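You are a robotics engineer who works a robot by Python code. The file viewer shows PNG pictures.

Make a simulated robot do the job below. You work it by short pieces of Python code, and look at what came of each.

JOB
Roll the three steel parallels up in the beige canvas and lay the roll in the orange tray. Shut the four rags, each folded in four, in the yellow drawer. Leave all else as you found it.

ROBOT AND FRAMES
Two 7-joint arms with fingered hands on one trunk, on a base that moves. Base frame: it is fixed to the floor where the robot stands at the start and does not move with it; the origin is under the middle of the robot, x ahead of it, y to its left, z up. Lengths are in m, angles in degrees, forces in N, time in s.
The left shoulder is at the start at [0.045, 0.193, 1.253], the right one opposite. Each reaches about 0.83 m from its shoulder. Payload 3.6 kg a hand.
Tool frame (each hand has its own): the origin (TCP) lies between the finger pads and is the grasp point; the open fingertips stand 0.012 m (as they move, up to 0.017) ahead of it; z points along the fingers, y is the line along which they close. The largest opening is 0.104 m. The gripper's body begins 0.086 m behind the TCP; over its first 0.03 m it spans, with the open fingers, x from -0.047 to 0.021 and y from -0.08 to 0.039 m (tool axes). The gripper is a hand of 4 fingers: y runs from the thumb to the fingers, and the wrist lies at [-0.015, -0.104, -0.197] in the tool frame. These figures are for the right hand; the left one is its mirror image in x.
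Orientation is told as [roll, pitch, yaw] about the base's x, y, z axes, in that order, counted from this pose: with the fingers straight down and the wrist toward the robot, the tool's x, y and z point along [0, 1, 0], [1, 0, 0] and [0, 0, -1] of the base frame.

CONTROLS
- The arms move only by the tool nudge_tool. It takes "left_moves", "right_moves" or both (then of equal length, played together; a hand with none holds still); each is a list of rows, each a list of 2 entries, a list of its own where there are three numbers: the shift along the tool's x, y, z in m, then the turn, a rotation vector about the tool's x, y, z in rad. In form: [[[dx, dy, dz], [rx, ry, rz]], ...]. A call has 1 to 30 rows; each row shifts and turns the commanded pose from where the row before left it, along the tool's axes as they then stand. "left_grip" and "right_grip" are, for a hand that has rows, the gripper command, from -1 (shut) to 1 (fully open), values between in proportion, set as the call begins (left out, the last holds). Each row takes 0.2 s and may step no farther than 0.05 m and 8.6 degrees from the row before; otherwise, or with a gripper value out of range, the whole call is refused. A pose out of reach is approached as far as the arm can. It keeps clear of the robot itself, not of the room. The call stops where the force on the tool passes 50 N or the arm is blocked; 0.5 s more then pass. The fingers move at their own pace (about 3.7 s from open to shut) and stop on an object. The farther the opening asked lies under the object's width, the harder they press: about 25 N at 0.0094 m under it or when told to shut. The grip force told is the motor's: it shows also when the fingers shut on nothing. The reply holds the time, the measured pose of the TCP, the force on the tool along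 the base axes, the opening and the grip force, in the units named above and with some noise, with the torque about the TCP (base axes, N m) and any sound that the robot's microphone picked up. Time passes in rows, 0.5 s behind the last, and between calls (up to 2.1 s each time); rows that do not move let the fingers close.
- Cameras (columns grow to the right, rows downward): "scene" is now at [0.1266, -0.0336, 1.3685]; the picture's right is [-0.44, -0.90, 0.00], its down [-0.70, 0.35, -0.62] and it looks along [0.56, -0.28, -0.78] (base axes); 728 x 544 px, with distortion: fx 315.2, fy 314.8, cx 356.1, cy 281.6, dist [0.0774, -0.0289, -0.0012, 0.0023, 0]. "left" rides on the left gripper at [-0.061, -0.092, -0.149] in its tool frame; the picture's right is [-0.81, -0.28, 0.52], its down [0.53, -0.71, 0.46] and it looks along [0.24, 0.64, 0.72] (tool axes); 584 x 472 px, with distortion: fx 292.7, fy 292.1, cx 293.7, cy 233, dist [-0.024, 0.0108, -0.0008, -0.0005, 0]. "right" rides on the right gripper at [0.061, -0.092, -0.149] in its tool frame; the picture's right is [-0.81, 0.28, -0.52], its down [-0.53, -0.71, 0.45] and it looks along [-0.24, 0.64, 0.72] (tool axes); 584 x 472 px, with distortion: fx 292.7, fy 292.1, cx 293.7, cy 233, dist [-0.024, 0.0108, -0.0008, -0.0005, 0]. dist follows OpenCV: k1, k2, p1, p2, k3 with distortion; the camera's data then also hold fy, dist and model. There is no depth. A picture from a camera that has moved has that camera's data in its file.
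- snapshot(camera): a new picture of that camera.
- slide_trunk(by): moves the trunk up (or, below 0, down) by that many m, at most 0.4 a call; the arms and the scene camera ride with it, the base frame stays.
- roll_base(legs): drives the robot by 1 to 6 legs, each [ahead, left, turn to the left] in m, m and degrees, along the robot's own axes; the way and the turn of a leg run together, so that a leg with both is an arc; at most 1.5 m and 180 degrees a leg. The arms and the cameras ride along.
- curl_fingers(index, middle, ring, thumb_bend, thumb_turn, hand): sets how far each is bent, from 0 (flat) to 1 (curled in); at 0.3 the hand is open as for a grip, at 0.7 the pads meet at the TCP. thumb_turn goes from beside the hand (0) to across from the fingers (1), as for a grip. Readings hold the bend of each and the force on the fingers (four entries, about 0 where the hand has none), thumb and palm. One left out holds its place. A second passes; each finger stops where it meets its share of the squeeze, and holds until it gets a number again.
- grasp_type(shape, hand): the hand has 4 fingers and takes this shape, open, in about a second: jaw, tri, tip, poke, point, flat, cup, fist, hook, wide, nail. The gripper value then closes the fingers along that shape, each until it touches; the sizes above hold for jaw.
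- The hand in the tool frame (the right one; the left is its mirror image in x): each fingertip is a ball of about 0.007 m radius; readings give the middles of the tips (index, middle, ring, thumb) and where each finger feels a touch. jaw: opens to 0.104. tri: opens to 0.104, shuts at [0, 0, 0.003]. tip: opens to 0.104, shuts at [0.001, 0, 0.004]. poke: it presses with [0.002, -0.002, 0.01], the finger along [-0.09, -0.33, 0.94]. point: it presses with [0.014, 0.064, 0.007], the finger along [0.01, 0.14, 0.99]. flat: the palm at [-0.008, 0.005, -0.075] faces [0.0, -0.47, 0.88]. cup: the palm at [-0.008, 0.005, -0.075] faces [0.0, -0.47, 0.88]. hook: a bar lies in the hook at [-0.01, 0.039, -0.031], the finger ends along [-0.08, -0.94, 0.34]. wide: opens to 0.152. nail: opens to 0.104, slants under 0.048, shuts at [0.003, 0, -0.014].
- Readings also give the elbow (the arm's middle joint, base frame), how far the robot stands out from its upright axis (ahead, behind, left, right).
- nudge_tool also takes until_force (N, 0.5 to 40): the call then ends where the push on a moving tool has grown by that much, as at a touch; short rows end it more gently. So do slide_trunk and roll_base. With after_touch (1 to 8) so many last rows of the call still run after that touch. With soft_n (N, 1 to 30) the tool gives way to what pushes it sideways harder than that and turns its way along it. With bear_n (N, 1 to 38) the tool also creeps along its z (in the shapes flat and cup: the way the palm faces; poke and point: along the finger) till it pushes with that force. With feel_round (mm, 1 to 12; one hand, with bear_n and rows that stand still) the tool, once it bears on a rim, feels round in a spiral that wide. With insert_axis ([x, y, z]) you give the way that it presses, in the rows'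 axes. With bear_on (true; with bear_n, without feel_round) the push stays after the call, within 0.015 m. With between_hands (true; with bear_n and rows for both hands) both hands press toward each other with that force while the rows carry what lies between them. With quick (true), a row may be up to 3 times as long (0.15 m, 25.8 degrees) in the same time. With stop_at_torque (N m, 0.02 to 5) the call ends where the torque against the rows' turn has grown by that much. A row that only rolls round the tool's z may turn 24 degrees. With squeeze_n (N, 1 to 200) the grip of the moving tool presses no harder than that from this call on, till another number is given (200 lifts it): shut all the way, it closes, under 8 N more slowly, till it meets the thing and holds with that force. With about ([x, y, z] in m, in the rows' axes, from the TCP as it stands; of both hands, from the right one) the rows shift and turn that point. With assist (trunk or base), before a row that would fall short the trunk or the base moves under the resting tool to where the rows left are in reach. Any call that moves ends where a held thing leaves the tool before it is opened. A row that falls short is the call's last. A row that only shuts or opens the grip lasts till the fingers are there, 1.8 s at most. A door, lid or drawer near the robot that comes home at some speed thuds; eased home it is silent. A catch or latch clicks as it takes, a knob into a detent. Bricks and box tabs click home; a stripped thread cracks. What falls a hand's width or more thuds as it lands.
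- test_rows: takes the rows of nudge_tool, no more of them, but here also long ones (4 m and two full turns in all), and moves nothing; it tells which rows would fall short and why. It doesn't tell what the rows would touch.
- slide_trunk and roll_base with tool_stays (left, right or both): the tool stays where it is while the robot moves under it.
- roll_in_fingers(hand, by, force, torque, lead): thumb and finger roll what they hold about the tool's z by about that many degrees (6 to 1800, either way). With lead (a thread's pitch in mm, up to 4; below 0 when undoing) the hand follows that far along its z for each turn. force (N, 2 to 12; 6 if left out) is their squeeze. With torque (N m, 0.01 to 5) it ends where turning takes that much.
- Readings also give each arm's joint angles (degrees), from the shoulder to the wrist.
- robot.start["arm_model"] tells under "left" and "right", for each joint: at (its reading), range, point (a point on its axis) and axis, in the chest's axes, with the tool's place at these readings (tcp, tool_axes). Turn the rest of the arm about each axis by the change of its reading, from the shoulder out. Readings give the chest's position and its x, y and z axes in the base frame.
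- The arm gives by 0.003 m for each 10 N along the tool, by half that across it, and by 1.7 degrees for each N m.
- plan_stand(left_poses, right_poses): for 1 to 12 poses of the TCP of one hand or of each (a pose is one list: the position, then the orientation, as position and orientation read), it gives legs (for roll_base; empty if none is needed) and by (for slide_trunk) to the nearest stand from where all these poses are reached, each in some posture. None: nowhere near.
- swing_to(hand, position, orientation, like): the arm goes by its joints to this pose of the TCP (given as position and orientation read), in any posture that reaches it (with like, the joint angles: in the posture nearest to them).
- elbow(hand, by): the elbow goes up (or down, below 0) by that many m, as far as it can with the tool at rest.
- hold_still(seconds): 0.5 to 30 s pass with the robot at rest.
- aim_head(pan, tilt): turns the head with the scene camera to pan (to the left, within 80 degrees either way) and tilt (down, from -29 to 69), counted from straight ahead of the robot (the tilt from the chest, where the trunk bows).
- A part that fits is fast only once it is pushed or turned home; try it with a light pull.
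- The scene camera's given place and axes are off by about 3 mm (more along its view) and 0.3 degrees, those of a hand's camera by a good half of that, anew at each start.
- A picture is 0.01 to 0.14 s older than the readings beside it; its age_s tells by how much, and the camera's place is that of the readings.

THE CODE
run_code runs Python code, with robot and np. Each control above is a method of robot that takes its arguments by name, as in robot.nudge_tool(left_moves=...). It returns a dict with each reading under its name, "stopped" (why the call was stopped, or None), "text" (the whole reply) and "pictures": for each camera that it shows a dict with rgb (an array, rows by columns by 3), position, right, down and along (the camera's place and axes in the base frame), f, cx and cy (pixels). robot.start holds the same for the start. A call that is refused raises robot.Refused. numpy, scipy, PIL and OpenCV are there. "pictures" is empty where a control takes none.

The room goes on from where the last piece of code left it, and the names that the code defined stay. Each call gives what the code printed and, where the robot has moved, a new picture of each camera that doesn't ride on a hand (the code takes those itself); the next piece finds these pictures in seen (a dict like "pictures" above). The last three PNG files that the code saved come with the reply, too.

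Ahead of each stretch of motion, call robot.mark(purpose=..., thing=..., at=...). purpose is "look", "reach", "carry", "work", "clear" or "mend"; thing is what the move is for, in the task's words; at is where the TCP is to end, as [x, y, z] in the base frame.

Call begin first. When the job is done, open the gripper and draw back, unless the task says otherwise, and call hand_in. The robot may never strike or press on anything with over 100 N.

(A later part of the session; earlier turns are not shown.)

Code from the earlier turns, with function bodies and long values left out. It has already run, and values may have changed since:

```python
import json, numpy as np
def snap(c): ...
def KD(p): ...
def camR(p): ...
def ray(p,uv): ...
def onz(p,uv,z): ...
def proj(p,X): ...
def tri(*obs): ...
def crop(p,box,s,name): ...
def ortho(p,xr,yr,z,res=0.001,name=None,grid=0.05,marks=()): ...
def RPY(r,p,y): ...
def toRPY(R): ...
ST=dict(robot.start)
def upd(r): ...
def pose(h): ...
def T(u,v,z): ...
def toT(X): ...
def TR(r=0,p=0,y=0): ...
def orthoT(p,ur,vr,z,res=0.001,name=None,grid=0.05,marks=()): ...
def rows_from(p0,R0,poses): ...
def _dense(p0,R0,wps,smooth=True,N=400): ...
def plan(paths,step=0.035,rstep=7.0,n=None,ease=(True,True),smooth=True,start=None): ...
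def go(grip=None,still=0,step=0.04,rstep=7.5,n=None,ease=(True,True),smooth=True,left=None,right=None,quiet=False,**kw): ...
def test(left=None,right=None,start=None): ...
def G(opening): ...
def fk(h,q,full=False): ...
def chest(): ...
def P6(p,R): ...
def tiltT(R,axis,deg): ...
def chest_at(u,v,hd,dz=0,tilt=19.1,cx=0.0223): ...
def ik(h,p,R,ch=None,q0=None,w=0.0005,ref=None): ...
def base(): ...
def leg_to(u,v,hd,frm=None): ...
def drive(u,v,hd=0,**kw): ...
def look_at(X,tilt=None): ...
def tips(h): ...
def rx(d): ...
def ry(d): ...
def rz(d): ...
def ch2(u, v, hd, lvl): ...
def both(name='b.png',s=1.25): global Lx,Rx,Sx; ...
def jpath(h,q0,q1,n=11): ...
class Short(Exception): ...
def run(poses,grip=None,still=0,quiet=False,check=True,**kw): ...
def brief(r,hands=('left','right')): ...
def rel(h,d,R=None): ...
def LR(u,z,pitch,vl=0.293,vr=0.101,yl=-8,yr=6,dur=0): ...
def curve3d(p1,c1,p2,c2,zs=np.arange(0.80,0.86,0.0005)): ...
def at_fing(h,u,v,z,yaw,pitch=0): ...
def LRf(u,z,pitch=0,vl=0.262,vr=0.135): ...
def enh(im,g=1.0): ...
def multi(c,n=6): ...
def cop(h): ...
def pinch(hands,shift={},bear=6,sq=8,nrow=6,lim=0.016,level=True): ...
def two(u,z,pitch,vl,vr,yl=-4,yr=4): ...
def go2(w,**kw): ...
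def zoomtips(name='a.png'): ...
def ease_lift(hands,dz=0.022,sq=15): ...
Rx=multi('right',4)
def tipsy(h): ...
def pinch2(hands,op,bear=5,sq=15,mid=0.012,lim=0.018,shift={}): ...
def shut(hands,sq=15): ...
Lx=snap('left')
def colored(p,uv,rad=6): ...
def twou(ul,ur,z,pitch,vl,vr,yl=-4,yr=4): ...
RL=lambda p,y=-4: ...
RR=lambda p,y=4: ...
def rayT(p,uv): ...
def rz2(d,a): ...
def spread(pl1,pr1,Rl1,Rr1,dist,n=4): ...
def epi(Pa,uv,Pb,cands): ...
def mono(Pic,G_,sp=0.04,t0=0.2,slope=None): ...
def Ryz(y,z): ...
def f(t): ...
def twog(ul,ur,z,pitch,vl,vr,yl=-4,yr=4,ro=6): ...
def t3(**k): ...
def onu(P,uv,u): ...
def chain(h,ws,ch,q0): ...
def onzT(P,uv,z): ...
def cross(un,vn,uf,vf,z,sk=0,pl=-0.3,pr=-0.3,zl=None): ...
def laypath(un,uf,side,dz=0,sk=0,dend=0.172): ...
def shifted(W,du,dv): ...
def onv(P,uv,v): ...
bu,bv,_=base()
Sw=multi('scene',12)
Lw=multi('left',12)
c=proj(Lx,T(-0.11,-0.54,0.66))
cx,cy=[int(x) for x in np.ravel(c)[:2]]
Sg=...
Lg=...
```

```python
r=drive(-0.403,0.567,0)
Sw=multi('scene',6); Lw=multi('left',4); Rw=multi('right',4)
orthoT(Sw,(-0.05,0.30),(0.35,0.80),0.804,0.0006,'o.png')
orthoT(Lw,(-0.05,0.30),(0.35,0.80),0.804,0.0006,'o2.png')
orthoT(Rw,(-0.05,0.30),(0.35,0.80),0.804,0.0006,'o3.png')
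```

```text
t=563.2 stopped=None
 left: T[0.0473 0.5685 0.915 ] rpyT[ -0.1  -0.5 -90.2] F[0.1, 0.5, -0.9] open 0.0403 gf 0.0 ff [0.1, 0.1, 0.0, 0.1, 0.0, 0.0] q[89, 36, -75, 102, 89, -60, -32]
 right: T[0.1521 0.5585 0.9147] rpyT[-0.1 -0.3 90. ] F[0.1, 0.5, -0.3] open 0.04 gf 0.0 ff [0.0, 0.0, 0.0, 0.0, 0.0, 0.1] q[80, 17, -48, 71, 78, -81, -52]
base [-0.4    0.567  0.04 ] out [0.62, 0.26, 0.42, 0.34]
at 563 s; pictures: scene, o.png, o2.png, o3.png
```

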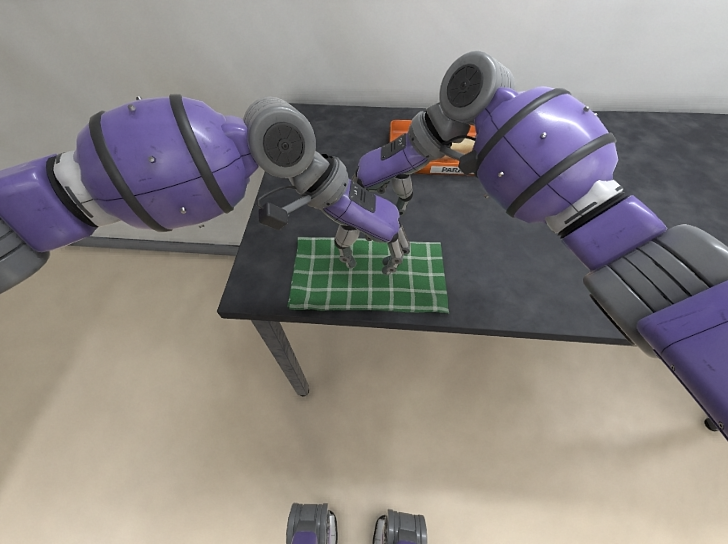

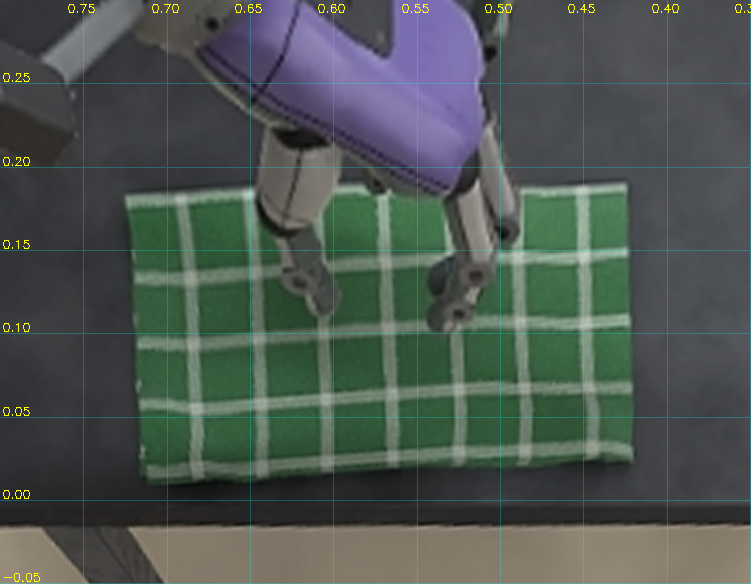

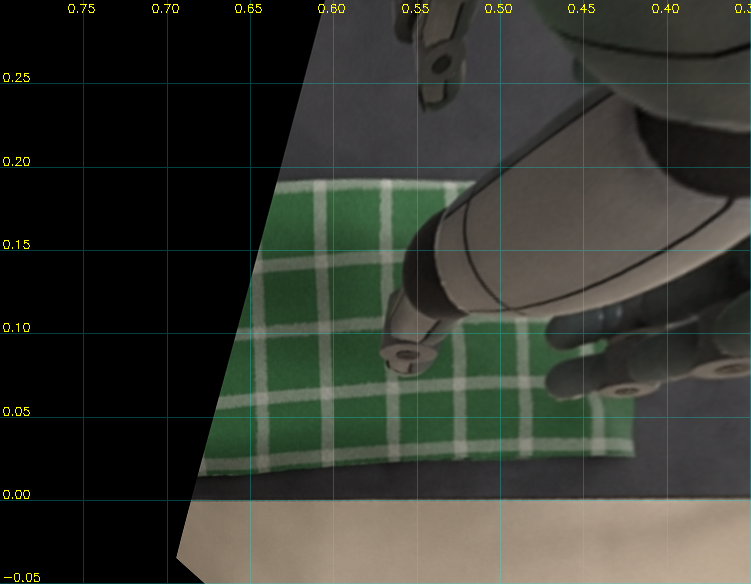

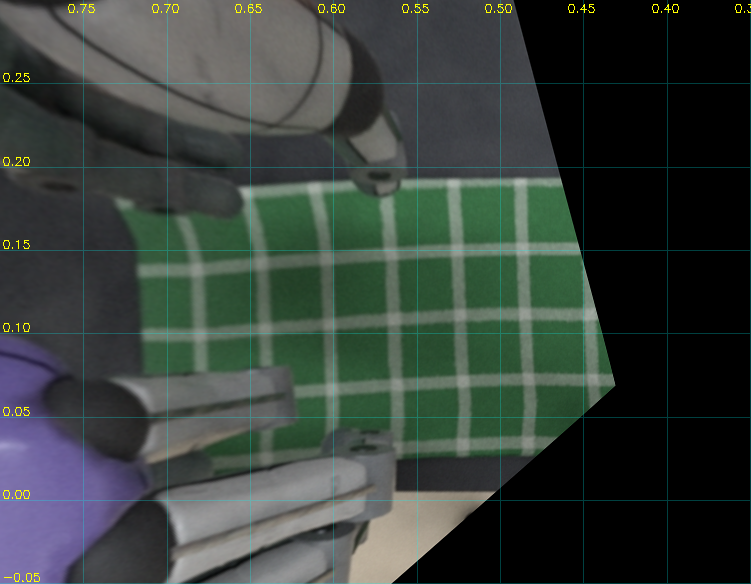

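```python
un,vn,uf,vf,sk=0.050,0.5655,0.154,0.575,2.5
robot.mark(purpose='reach',thing='green rag',at=[float(x) for x in T(un,vn,0.8135)])
r=go2([cross(un,vn,uf,vf,0.835,sk,pr=0.05)])
tq0={h:np.array(ST[h+'_wrist_torque']) for h in('left','right')}
r=go2([cross(un,vn,uf,vf,0.8135,sk,pr=0.05)])
robot.mark(purpose='work',thing='green rag',at=[float(x) for x in T(un,vn,0.811)])
r=pinch2(['left','right'],0.04,bear=5,mid=0.012)
both('b.png'); Sw=multi('scene',6)
orthoT(Sw,(-0.05,0.30),(0.35,0.80),0.804,0.0006,'o.png')
```

```text
t=565.2 stopped=None
 left: T[0.051  0.5663 0.8358] rpyT[  0.   -0.3 -87.6] F[0.1, 0.2, -0.8] open 0.0403 gf 0.0 ff [0.1, 0.1, 0.1, 0.0, 0.1, 0.0] q[81, 34, -78, 95, 83, -54, -36]
 right: T[0.1553 0.5745 0.8359] rpyT[ 0.1  0.1 92.2] F[0.0, 0.3, -0.2] open 0.04 gf 0.1 ff [0.1, 0.0, 0.0, 0.0, 0.0, 0.0] q[77, 11, -50, 58, 76, -75, -64]
t=566.3 stopped=None
 left: T[0.0493 0.5658 0.8134] rpyT[ -0.1  -0.4 -87.6] F[-0.7, 0.9, 2.0] open 0.04 gf 0.0 ff [0.0, 0.0, 0.0, 0.1, 0.0, 0.1] q[79, 33, -78, 93, 82, -52, -38]
 right: T[0.1534 0.5754 0.8139] rpyT[ 0.1  0.1 92.7] F[0.1, 0.4, -0.2] open 0.04 gf 0.1 ff [0.0, 0.0, 0.0, 0.0, 0.1, 0.0] q[76, 10, -50, 54, 76, -73, -67]
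cop {'left': (0.0239, -0.0087, -4.8), 'right': (-0.0232, 0.0004, -6.6)} [array([0.0495, 0.5656, 0.8132]), array([0.1535, 0.576 , 0.8133])]
cop {'left': (0.0165, -0.0112, -3.8), 'right': (-0.014, -0.0016, -3.8)}
stage1 left [0.0499 0.5652 0.8129] [0.0, 0.2, 5.4] 0.0069 1.0 [[0.0079, 0.0027], [0.0076, 0.0026], [-0.0097, 0.002]]
stage1 right [0.1533 0.5762 0.8126] [0.2, 0.9, 5.1] 0.0085 0.8 [[0.0096, 0.003], [0.0094, 0.0025], [-0.0099, 0.0019]]
at 571 s; pictures: scene, b.png, o.png
```

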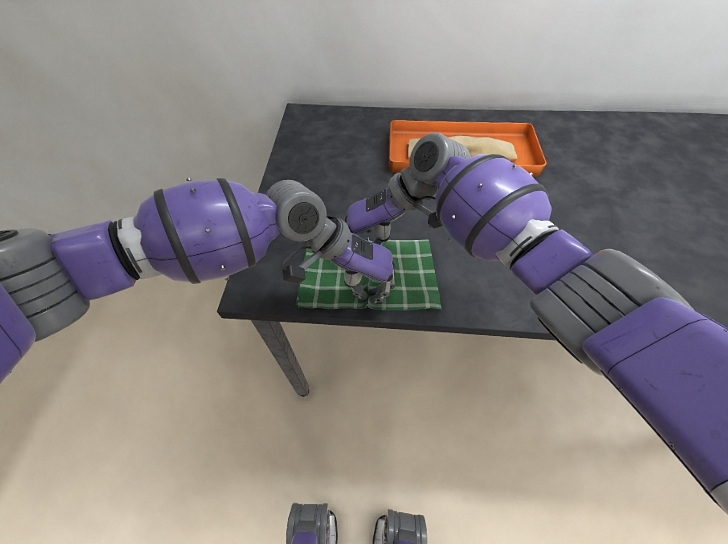

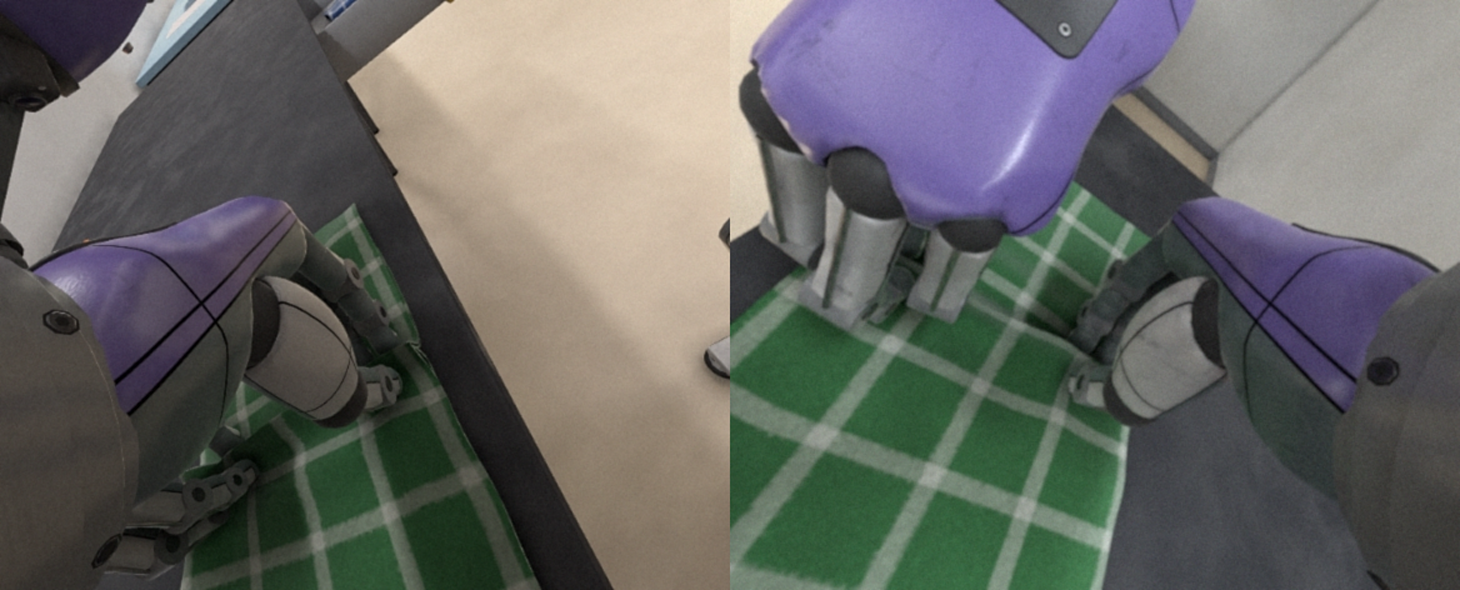

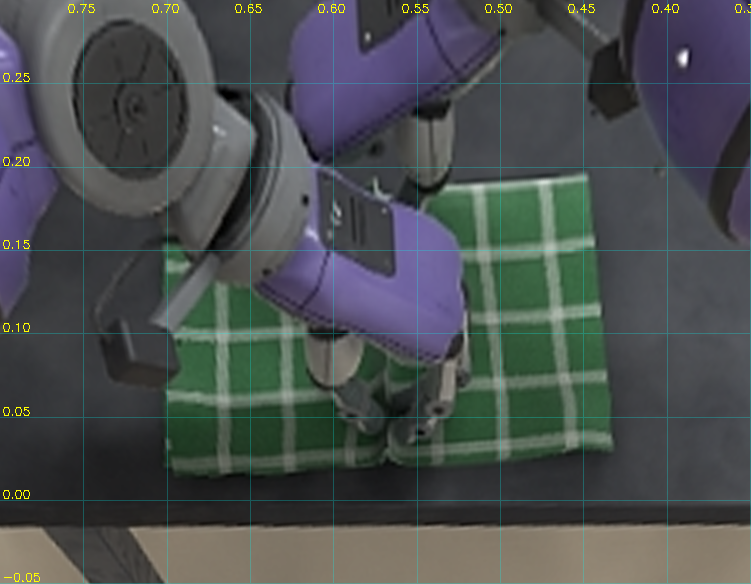

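```python
Lm=multi('left',6); Rm=multi('right',6)
crop(Lm,(140,230,380,420),4.5,'c1.png'); crop(Rm,(130,210,340,360),5,'c2.png'); crop(Sw,(280,220,460,325),6,'c3.png')
```

```text
at 571 s; pictures: c1.png, c2.png, c3.png
```

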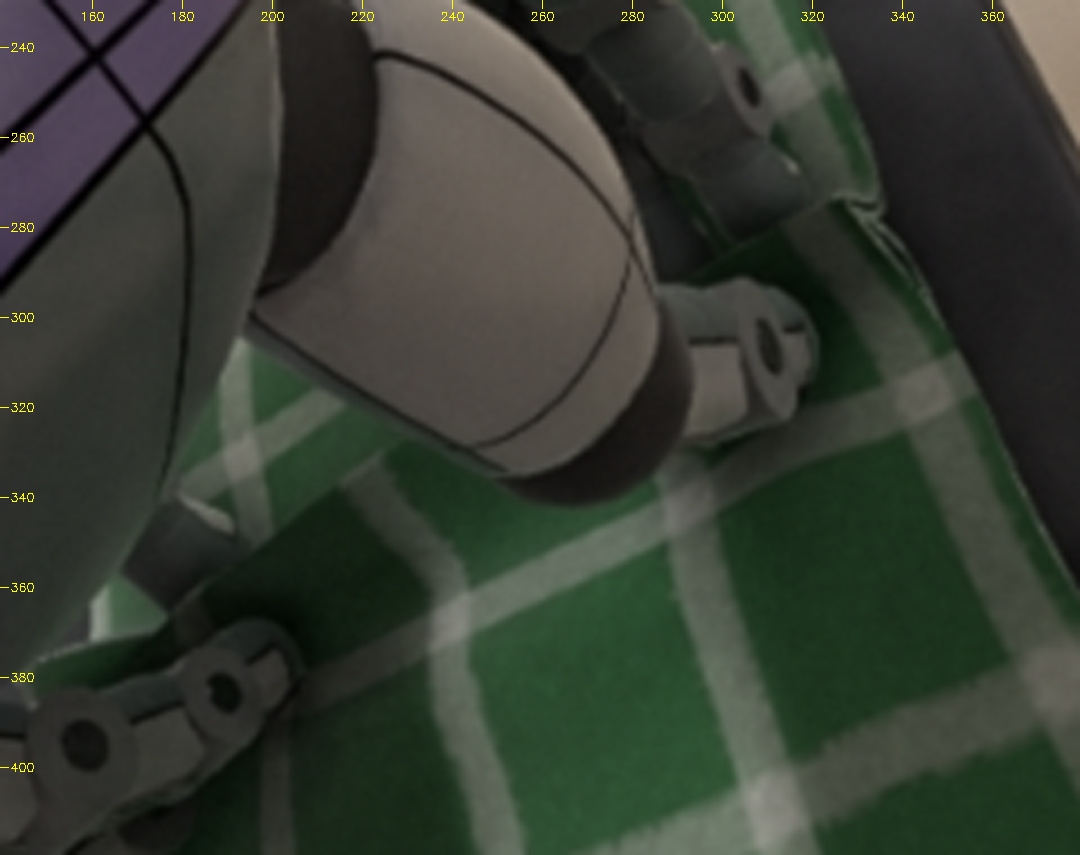

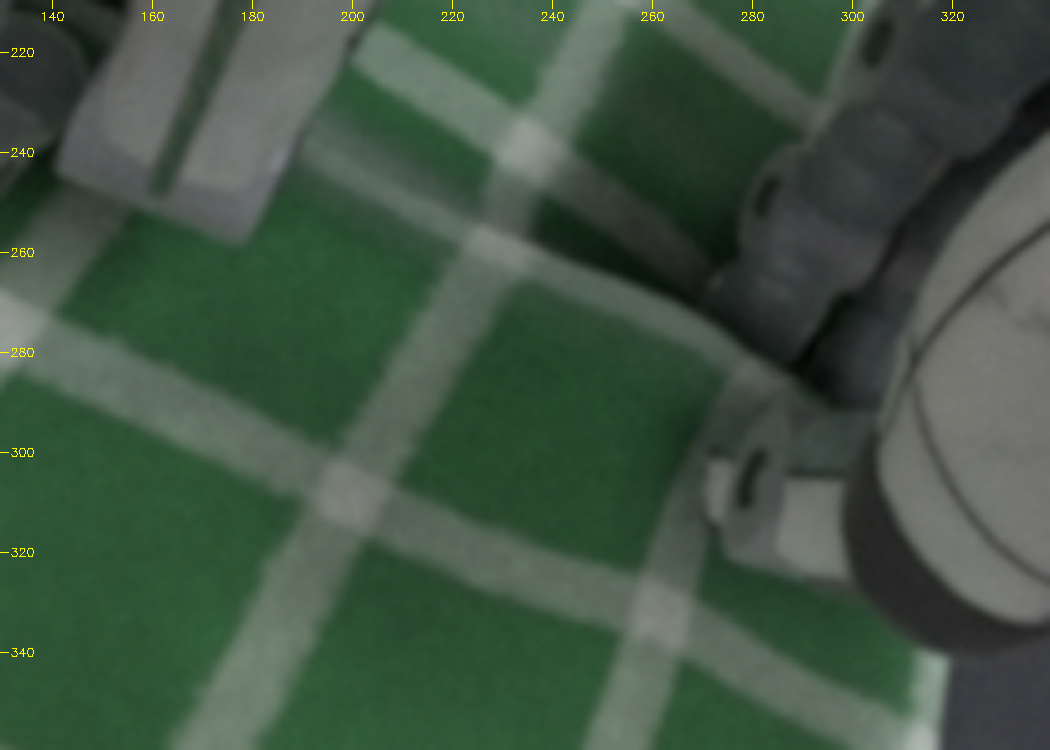

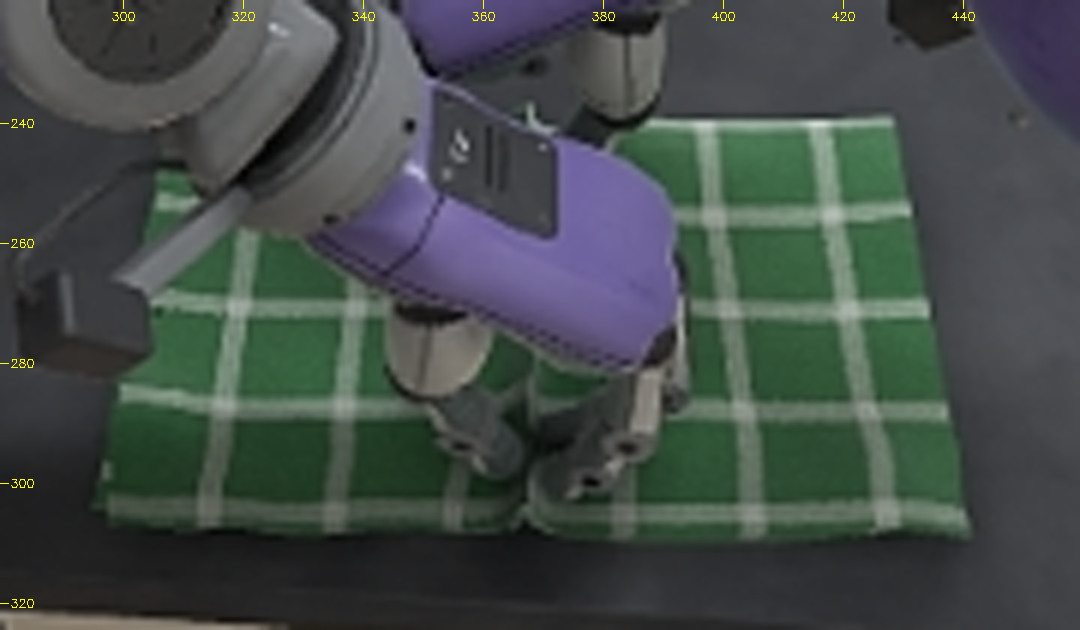

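```python
r=shut(['left','right'])
robot.mark(purpose='work',thing='green rag',at=[float(x) for x in T(un,vn,0.99)])
r=go2([cross(un,vn,uf,vf,0.865,sk)],step=0.02)
both('b.png'); crop(multi('scene',4),(280,220,460,325),6,'c3.png')
```

```text
shut left [0.0496 0.5659 0.8132] [0.8, -0.2, 1.0] 0.0041 15.1 [[0.0067, 0.0026], [0.0067, 0.0028], [-0.0074, 0.0016]] None
shut right [0.1529 0.5765 0.8128] [-0.8, 0.7, 2.8] 0.0048 15.0 [[0.0087, 0.0042], [0.0085, 0.0035], [-0.0078, 0.0029]] None
t=573.7 stopped=None
 left: T[0.0502 0.5653 0.8634] rpyT[  0.   -0.5 -87.5] F[0.6, 0.2, -0.7] open 0.0039 gf 14.7 ff [0.1, 0.0, 0.1, 0.0, 0.0, 0.0] q[82, 35, -76, 98, 83, -56, -33]
 right: T[0.154  0.5743 0.8632] rpyT[ 0.   0.  92.7] F[-0.5, 0.6, -0.1] open 0.0036 gf 15.4 ff [0.0, 0.0, 0.0, 0.1, 0.0, 0.0] q[78, 12, -49, 62, 76, -78, -60]
at 574 s; pictures: scene, b.png, c3.png
```

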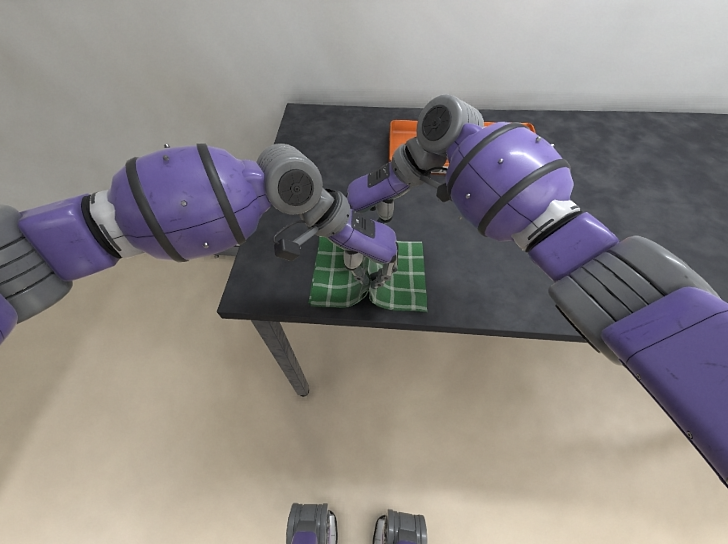

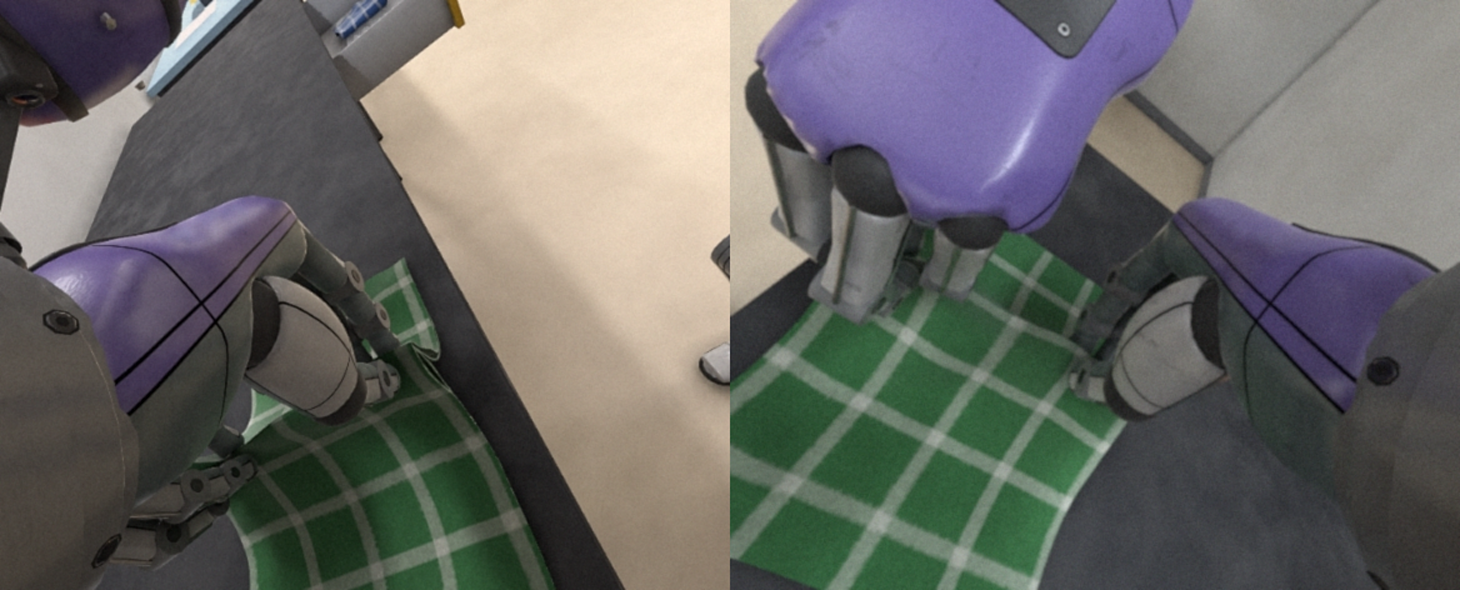

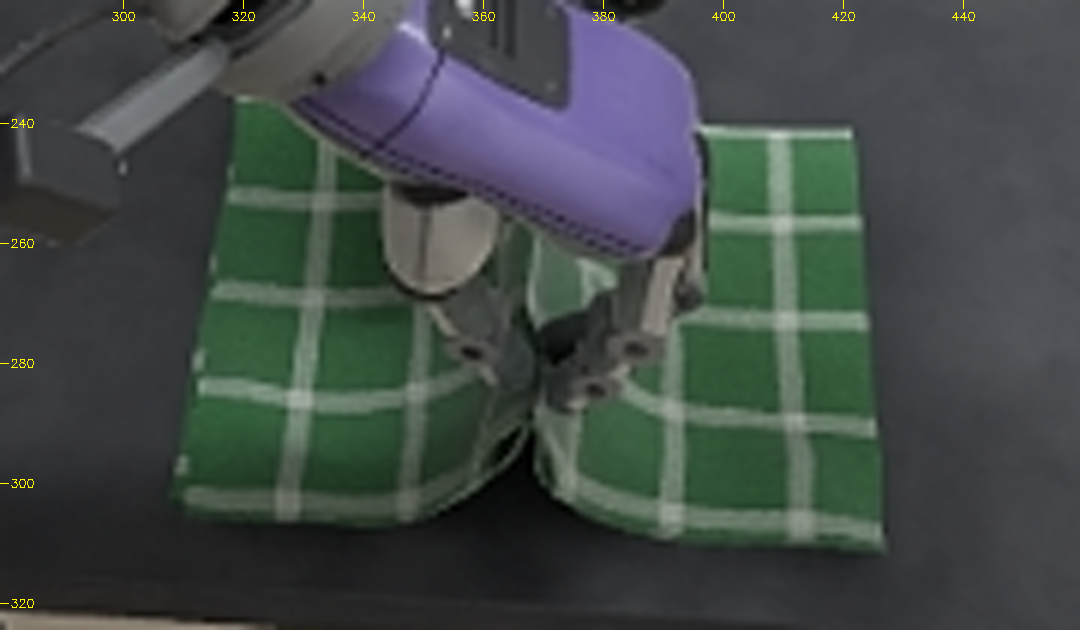

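```python
r=go2([cross(un,vn+0.001,uf+0.001,vf-0.006,0.99,1.0)],step=0.024)
both('b0.png')
robot.mark(purpose='carry',thing='green rag',at=[float(x) for x in T(-0.168,-0.365,0.70)])
l1=leg_to(-0.444,0.06,0); l2=[0,-0.22,0]
r=upd(robot.roll_base(legs=[l1,l2])); brief(r); print(base())
both('b.png')
```

```text
t=575.6 stopped=None
 left: T[0.0495 0.5656 0.9894] rpyT[ -0.1  -0.2 -88.8] F[1.5, 0.1, -0.6] open 0.0039 gf 14.9 ff [0.0, 0.0, 0.0, 0.0, 0.1, 0.0] q[94, 36, -70, 105, 92, -68, -25]
 right: T[0.1544 0.5688 0.9902] rpyT[-0.1 -0.5 90.6] F[-1.2, 0.7, -0.5] open 0.0035 gf 15.3 ff [0.0, 0.1, 0.0, 0.0, 0.1, 0.0] q[86, 15, -44, 73, 79, -88, -47]
t=583.1 stopped=None
 left: T[ 0.0062 -0.1631  0.9893] rpyT[ -0.1  -0.3 -88.5] F[1.3, 0.2, -0.7] open 0.0039 gf 14.7 ff [0.0, 0.0, 0.0, 0.0, 0.0, 0.1] q[94, 36, -70, 105, 92, -68, -25]
 right: T[ 0.1111 -0.1593  0.9893] rpyT[-0.1 -0.5 90.8] F[-1.2, 0.5, -0.2] open 0.0035 gf 14.9 ff [0.0, 0.1, 0.0, 0.0, 0.1, 0.0] q[86, 15, -44, 72, 79, -88, -47]
(np.float64(-0.4415803804862159), np.float64(-0.169865174681713), 0.14000000000000057)
at 583 s; pictures: scene, b0.png, b.png
```

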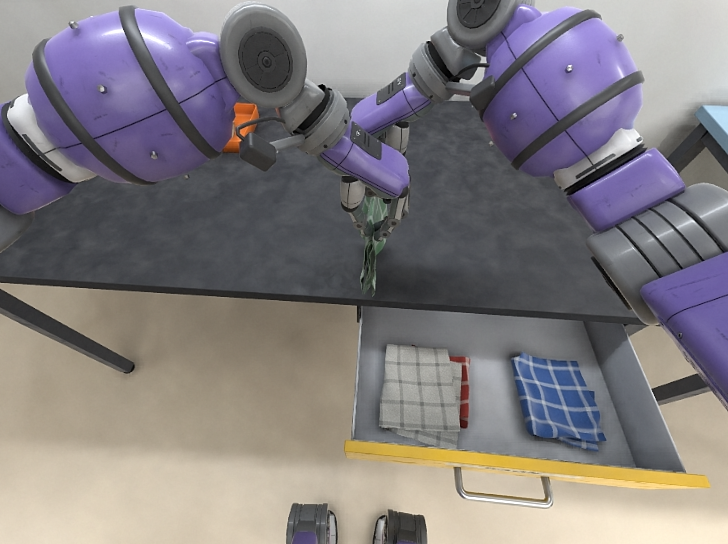

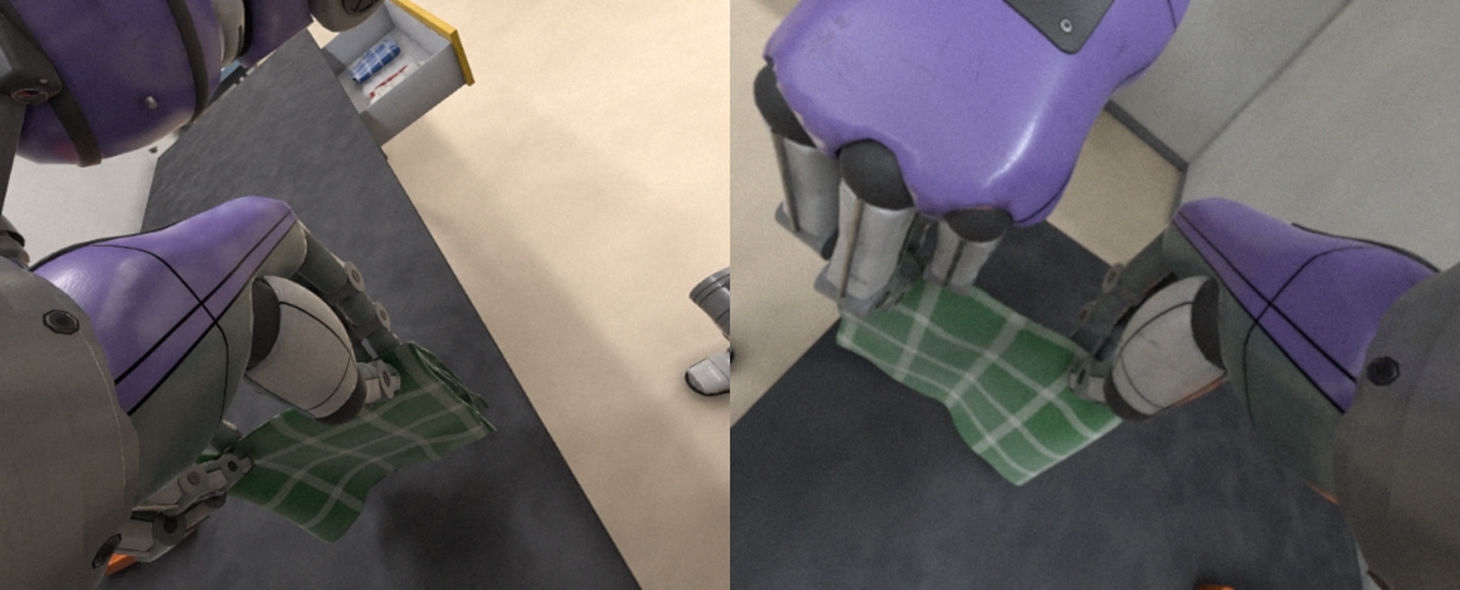

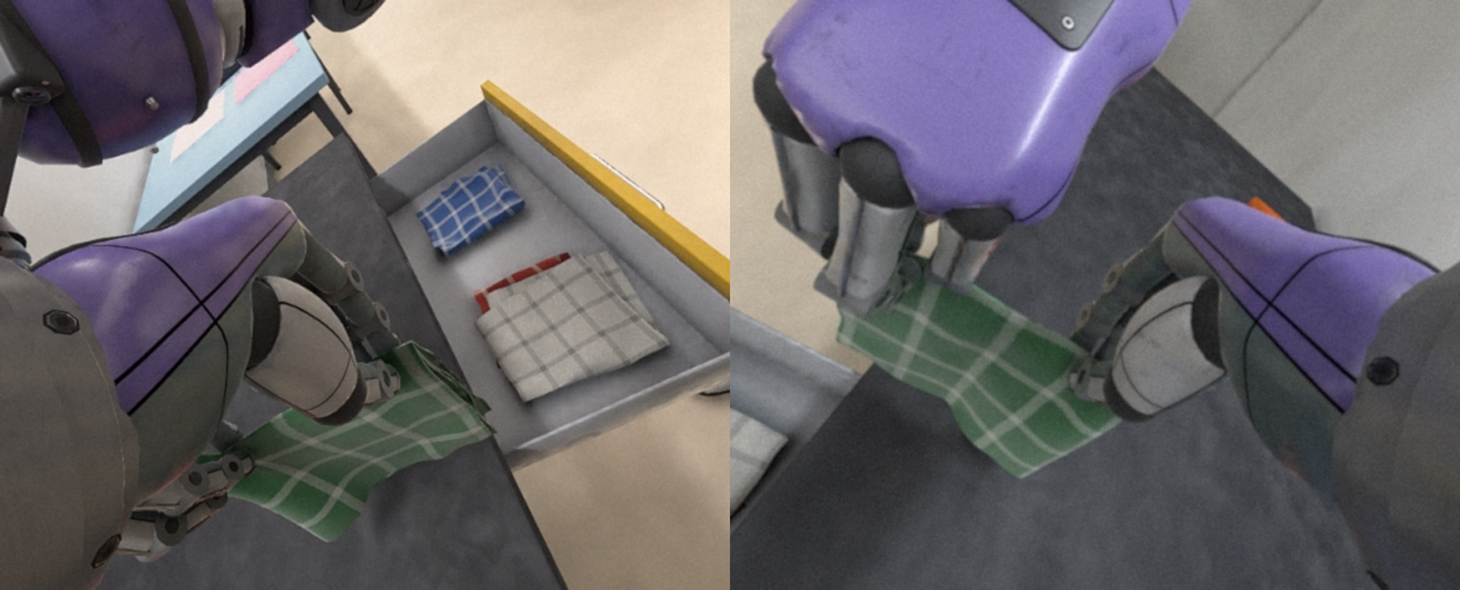

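```python
for z in(0.83,):
    print(z,'L',[onzT(Lx,p,z) for p in[(263,433),(282,415),(298,390),(355,368),(396,346),(391,328)]],'\n   R',[onzT(Rx,p,z) for p in[(231,382),(190,352),(174,322),(130,305),(86,270)]])
un,uf=-0.166,-0.061
PA=[(-0.192,0.875),(-0.196,0.835),(-0.222,0.818),(-0.262,0.806)]
PB=[(-0.30,0.783),(-0.335,0.745),(-0.365,0.70)]
W0=[cross(-0.10,-0.178,0.005,-0.176,0.985),cross(-0.16,-0.188,-0.055,-0.188,0.94)]
W=W0+[cross(un,v,uf,v,z) for v,z in PA+PB]
test(left=[a for a,b in W],right=[b for a,b in W])
Lw=multi('left',6); Sw=multi('scene',6); crop(Lw,(370,190,545,335),6,'c1.png'); crop(Sw,(365,335,485,455),7,'c2.png')
```

```text
0.83 L [array([ 0.1627, -0.1248,  0.83  ]), array([ 0.1347, -0.1337,  0.83  ]), array([ 0.1086, -0.1501,  0.83  ]), array([ 0.0391, -0.147 ,  0.83  ]), array([-0.0083, -0.15  ,  0.83  ]), array([-0.0118, -0.1674,  0.83  ])] 
   R [array([ 0.1498, -0.1871,  0.83  ]), array([ 0.0995, -0.1794,  0.83  ]), array([ 0.0715, -0.1616,  0.83  ]), array([ 0.0284, -0.1666,  0.83  ]), array([-0.0216, -0.1575,  0.83  ])]
every row is in reach
at 586 s; pictures: scene, c1.png, c2.png
```

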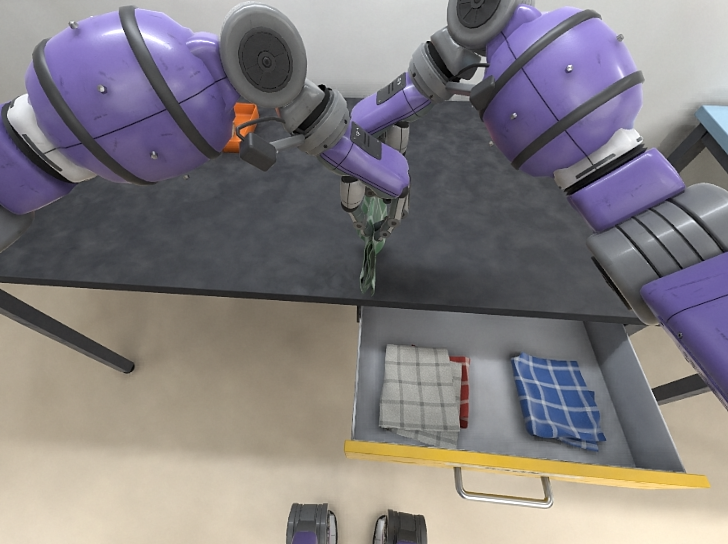

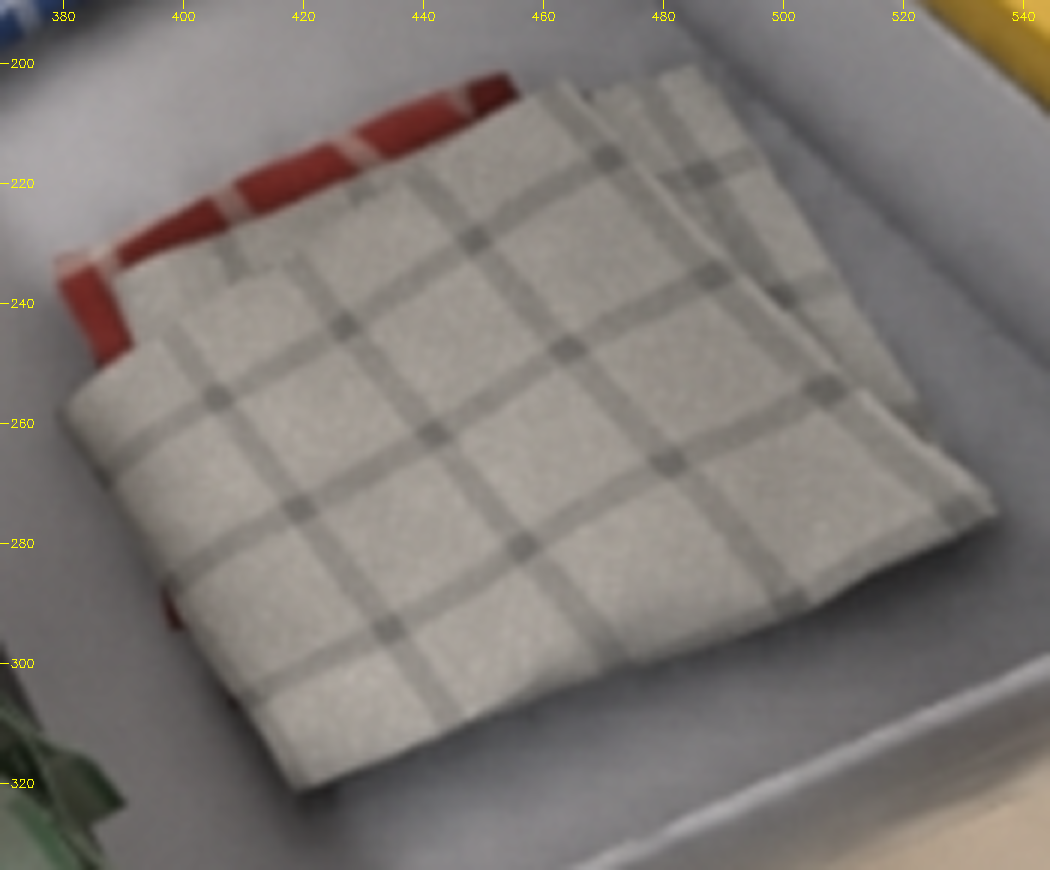

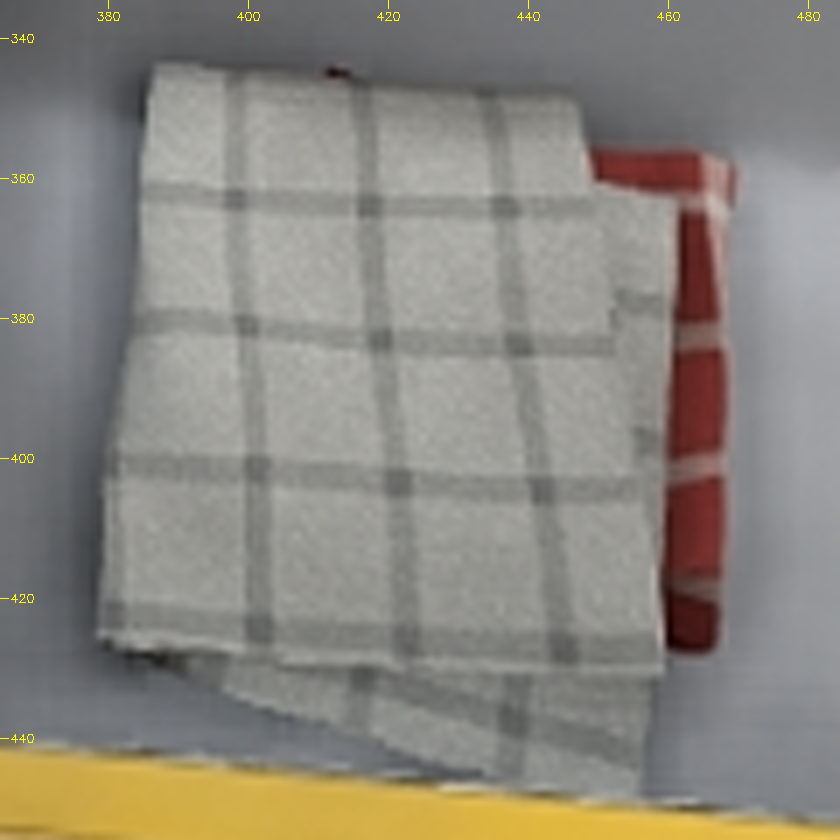

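```python
print([t3(S=s,L=l) for s,l in[((398,363),(434,294)),((437,364),(405.5,256)),((421.5,403.5),(464,247.5)),((401.5,424),(506.5,254.5))]])
un,uf=-0.170,-0.065
PA=[(-0.198,0.875),(-0.201,0.838),(-0.228,0.821),(-0.268,0.808)]
W0=[cross(-0.10,-0.182,0.005,-0.180,0.985),cross(-0.163,-0.194,-0.058,-0.194,0.94)]
r=go2(W0+[cross(un,v,uf,v,z) for v,z in PA],step=0.018)
both('b.png')
```

```text
[(array([-0.0705, -0.2357,  0.6615]), [0.0018, 0.0018]), (array([-0.0647, -0.3173,  0.6576]), [0.0011, 0.0011]), (array([-0.147 , -0.2816,  0.6585]), [0.0013, 0.0013]), (array([-0.1868, -0.2426,  0.6563]), [0.0015, 0.0015])]
t=590.5 stopped=None
 left: T[-0.1701 -0.2679  0.8075] rpyT[  0.1  -0.2 -90. ] F[1.1, 0.2, -0.7] open 0.0039 gf 15.6 ff [0.1, 0.0, 0.0, 0.0, 0.0, 0.0] q[70, 24, -89, 117, 46, -56, 2]
 right: T[-0.0651 -0.2687  0.808 ] rpyT[-0.2 -0.5 89.9] F[-1.0, 0.8, -0.3] open 0.0035 gf 15.0 ff [0.1, 0.0, 0.0, 0.0, 0.1, 0.0] q[46, 44, -43, 110, 74, -68, -50]
at 591 s; pictures: scene, b.png
```

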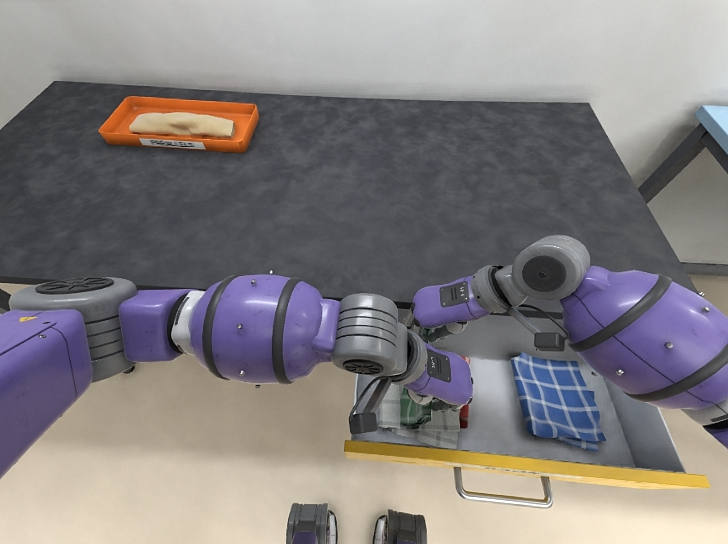

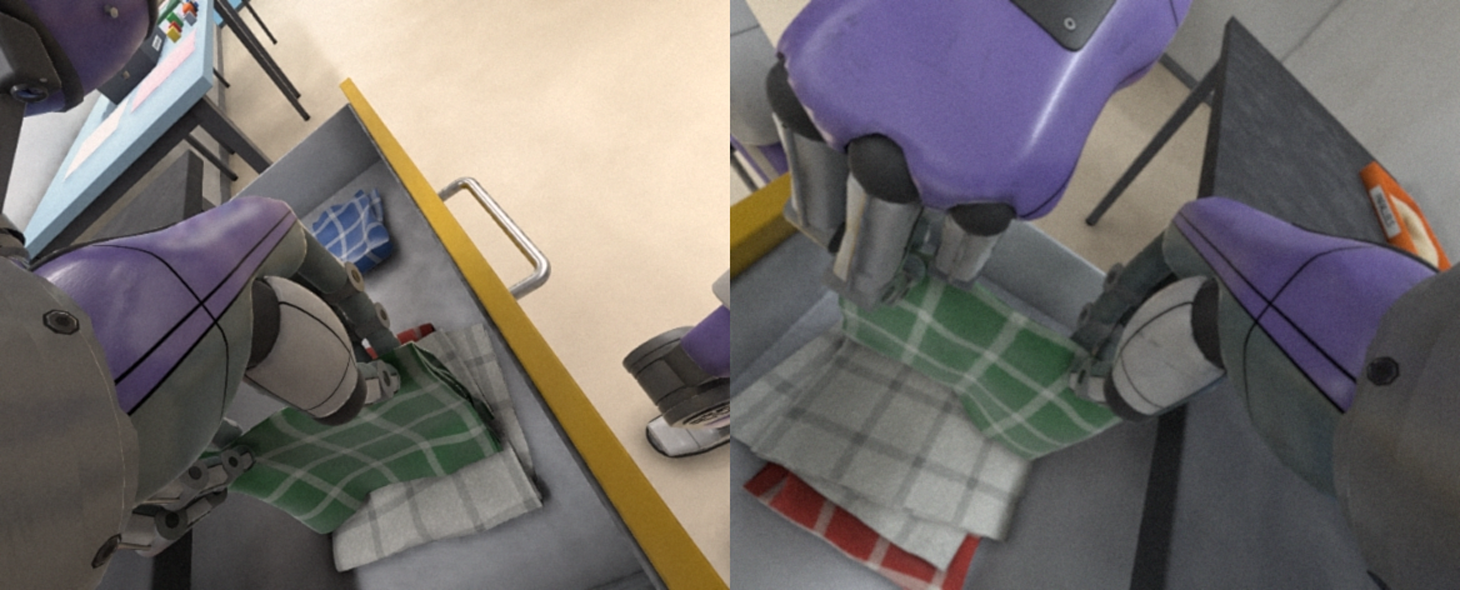

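```python
print([onzT(Lx,p,0.658) for p in[(262,427),(298,392),(355,378),(400,358)]],[onzT(Rx,p,0.658) for p in[(235,368),(195,335),(180,310),(130,288),(90,270)]])
r=go2([cross(un,v,uf,v,z) for v,z in[(-0.295,0.798),(-0.325,0.782)]],step=0.014)
both('b.png')
print([onzT(Lx,p,0.658) for p in[(262,427)]])
```

```text
[array([-0.0186, -0.2374,  0.658 ]), array([-0.0711, -0.2532,  0.658 ]), array([-0.1353, -0.242 ,  0.658 ]), array([-0.1833, -0.2408,  0.658 ])] [array([-0.0312, -0.286 ,  0.658 ]), array([-0.0815, -0.275 ,  0.658 ]), array([-0.106 , -0.2604,  0.658 ]), array([-0.156 , -0.2636,  0.658 ]), array([-0.1928, -0.2658,  0.658 ])]
t=592.8 stopped=None
 left: T[-0.1697 -0.3251  0.7824] rpyT[  0.1  -0.3 -90.1] F[0.8, 0.1, -0.8] open 0.0039 gf 15.2 ff [0.1, 0.0, 0.0, 0.0, 0.0, 0.1] q[68, 13, -90, 106, 43, -55, 2]
 right: T[-0.065  -0.3253  0.7823] rpyT[ 0.1  0.1 89.8] F[-0.8, 0.5, -0.1] open 0.0035 gf 14.6 ff [0.0, 0.0, 0.1, 0.0, 0.1, 0.0] q[42, 50, -40, 105, 81, -66, -60]
[array([-0.0363, -0.2897,  0.658 ])]
at 593 s; pictures: scene, b.png
```

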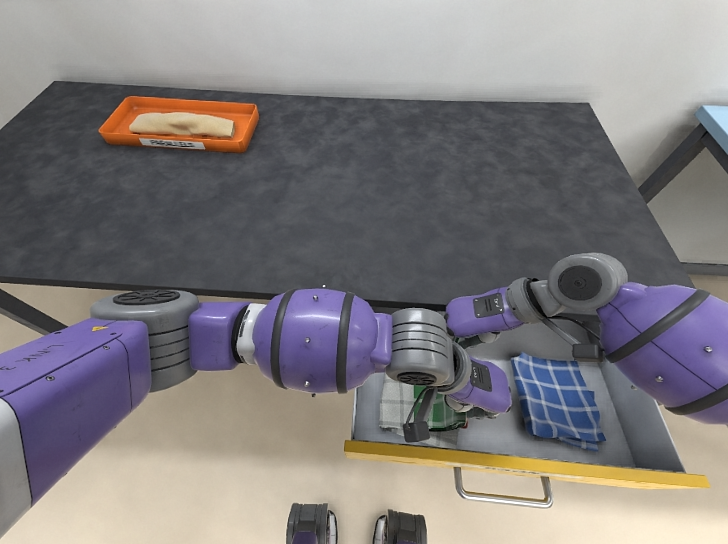

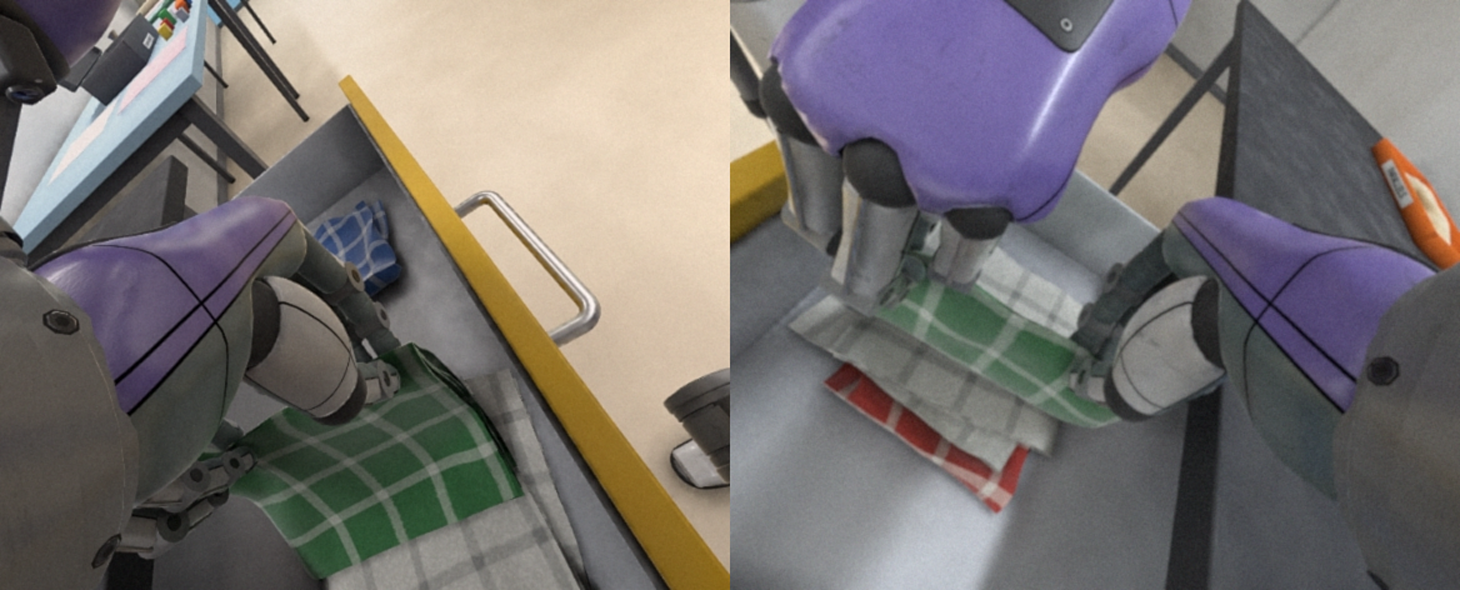

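```python
print([onzT(Lx,p,0.66) for p in[(258,463),(340,428),(418,396)]])
r=go2([cross(un,v,uf,v,z) for v,z in[(-0.355,0.75),(-0.382,0.713),(-0.397,0.686)]],step=0.016)
both('b.png'); Lw=multi('left',4); Sw=multi('scene',4)
orthoT(Lw,(-0.26,0.02),(-0.48,-0.14),0.662,0.0004,'o.png')
```

```text
[array([-0.0263, -0.2635,  0.66  ]), array([-0.1151, -0.2635,  0.66  ]), array([-0.1864, -0.2623,  0.66  ])]
t=595.0 stopped=None
 left: T[-0.1706 -0.3972  0.6866] rpyT[  0.1  -0.3 -90.1] F[1.8, -0.1, -0.6] open 0.0039 gf 15.6 ff [0.0, 0.0, 0.0, 0.0, 0.0, 0.0] q[61, -2, -93, 75, 42, -41, -8]
 right: T[-0.0648 -0.3962  0.6859] rpyT[ 0.2 -0.5 90.4] F[-1.8, 0.7, 0.1] open 0.0035 gf 15.0 ff [0.1, 0.1, 0.0, 0.0, 0.1, 0.0] q[38, 46, -39, 82, 88, -62, -87]
at 595 s; pictures: scene, b.png, o.png
```

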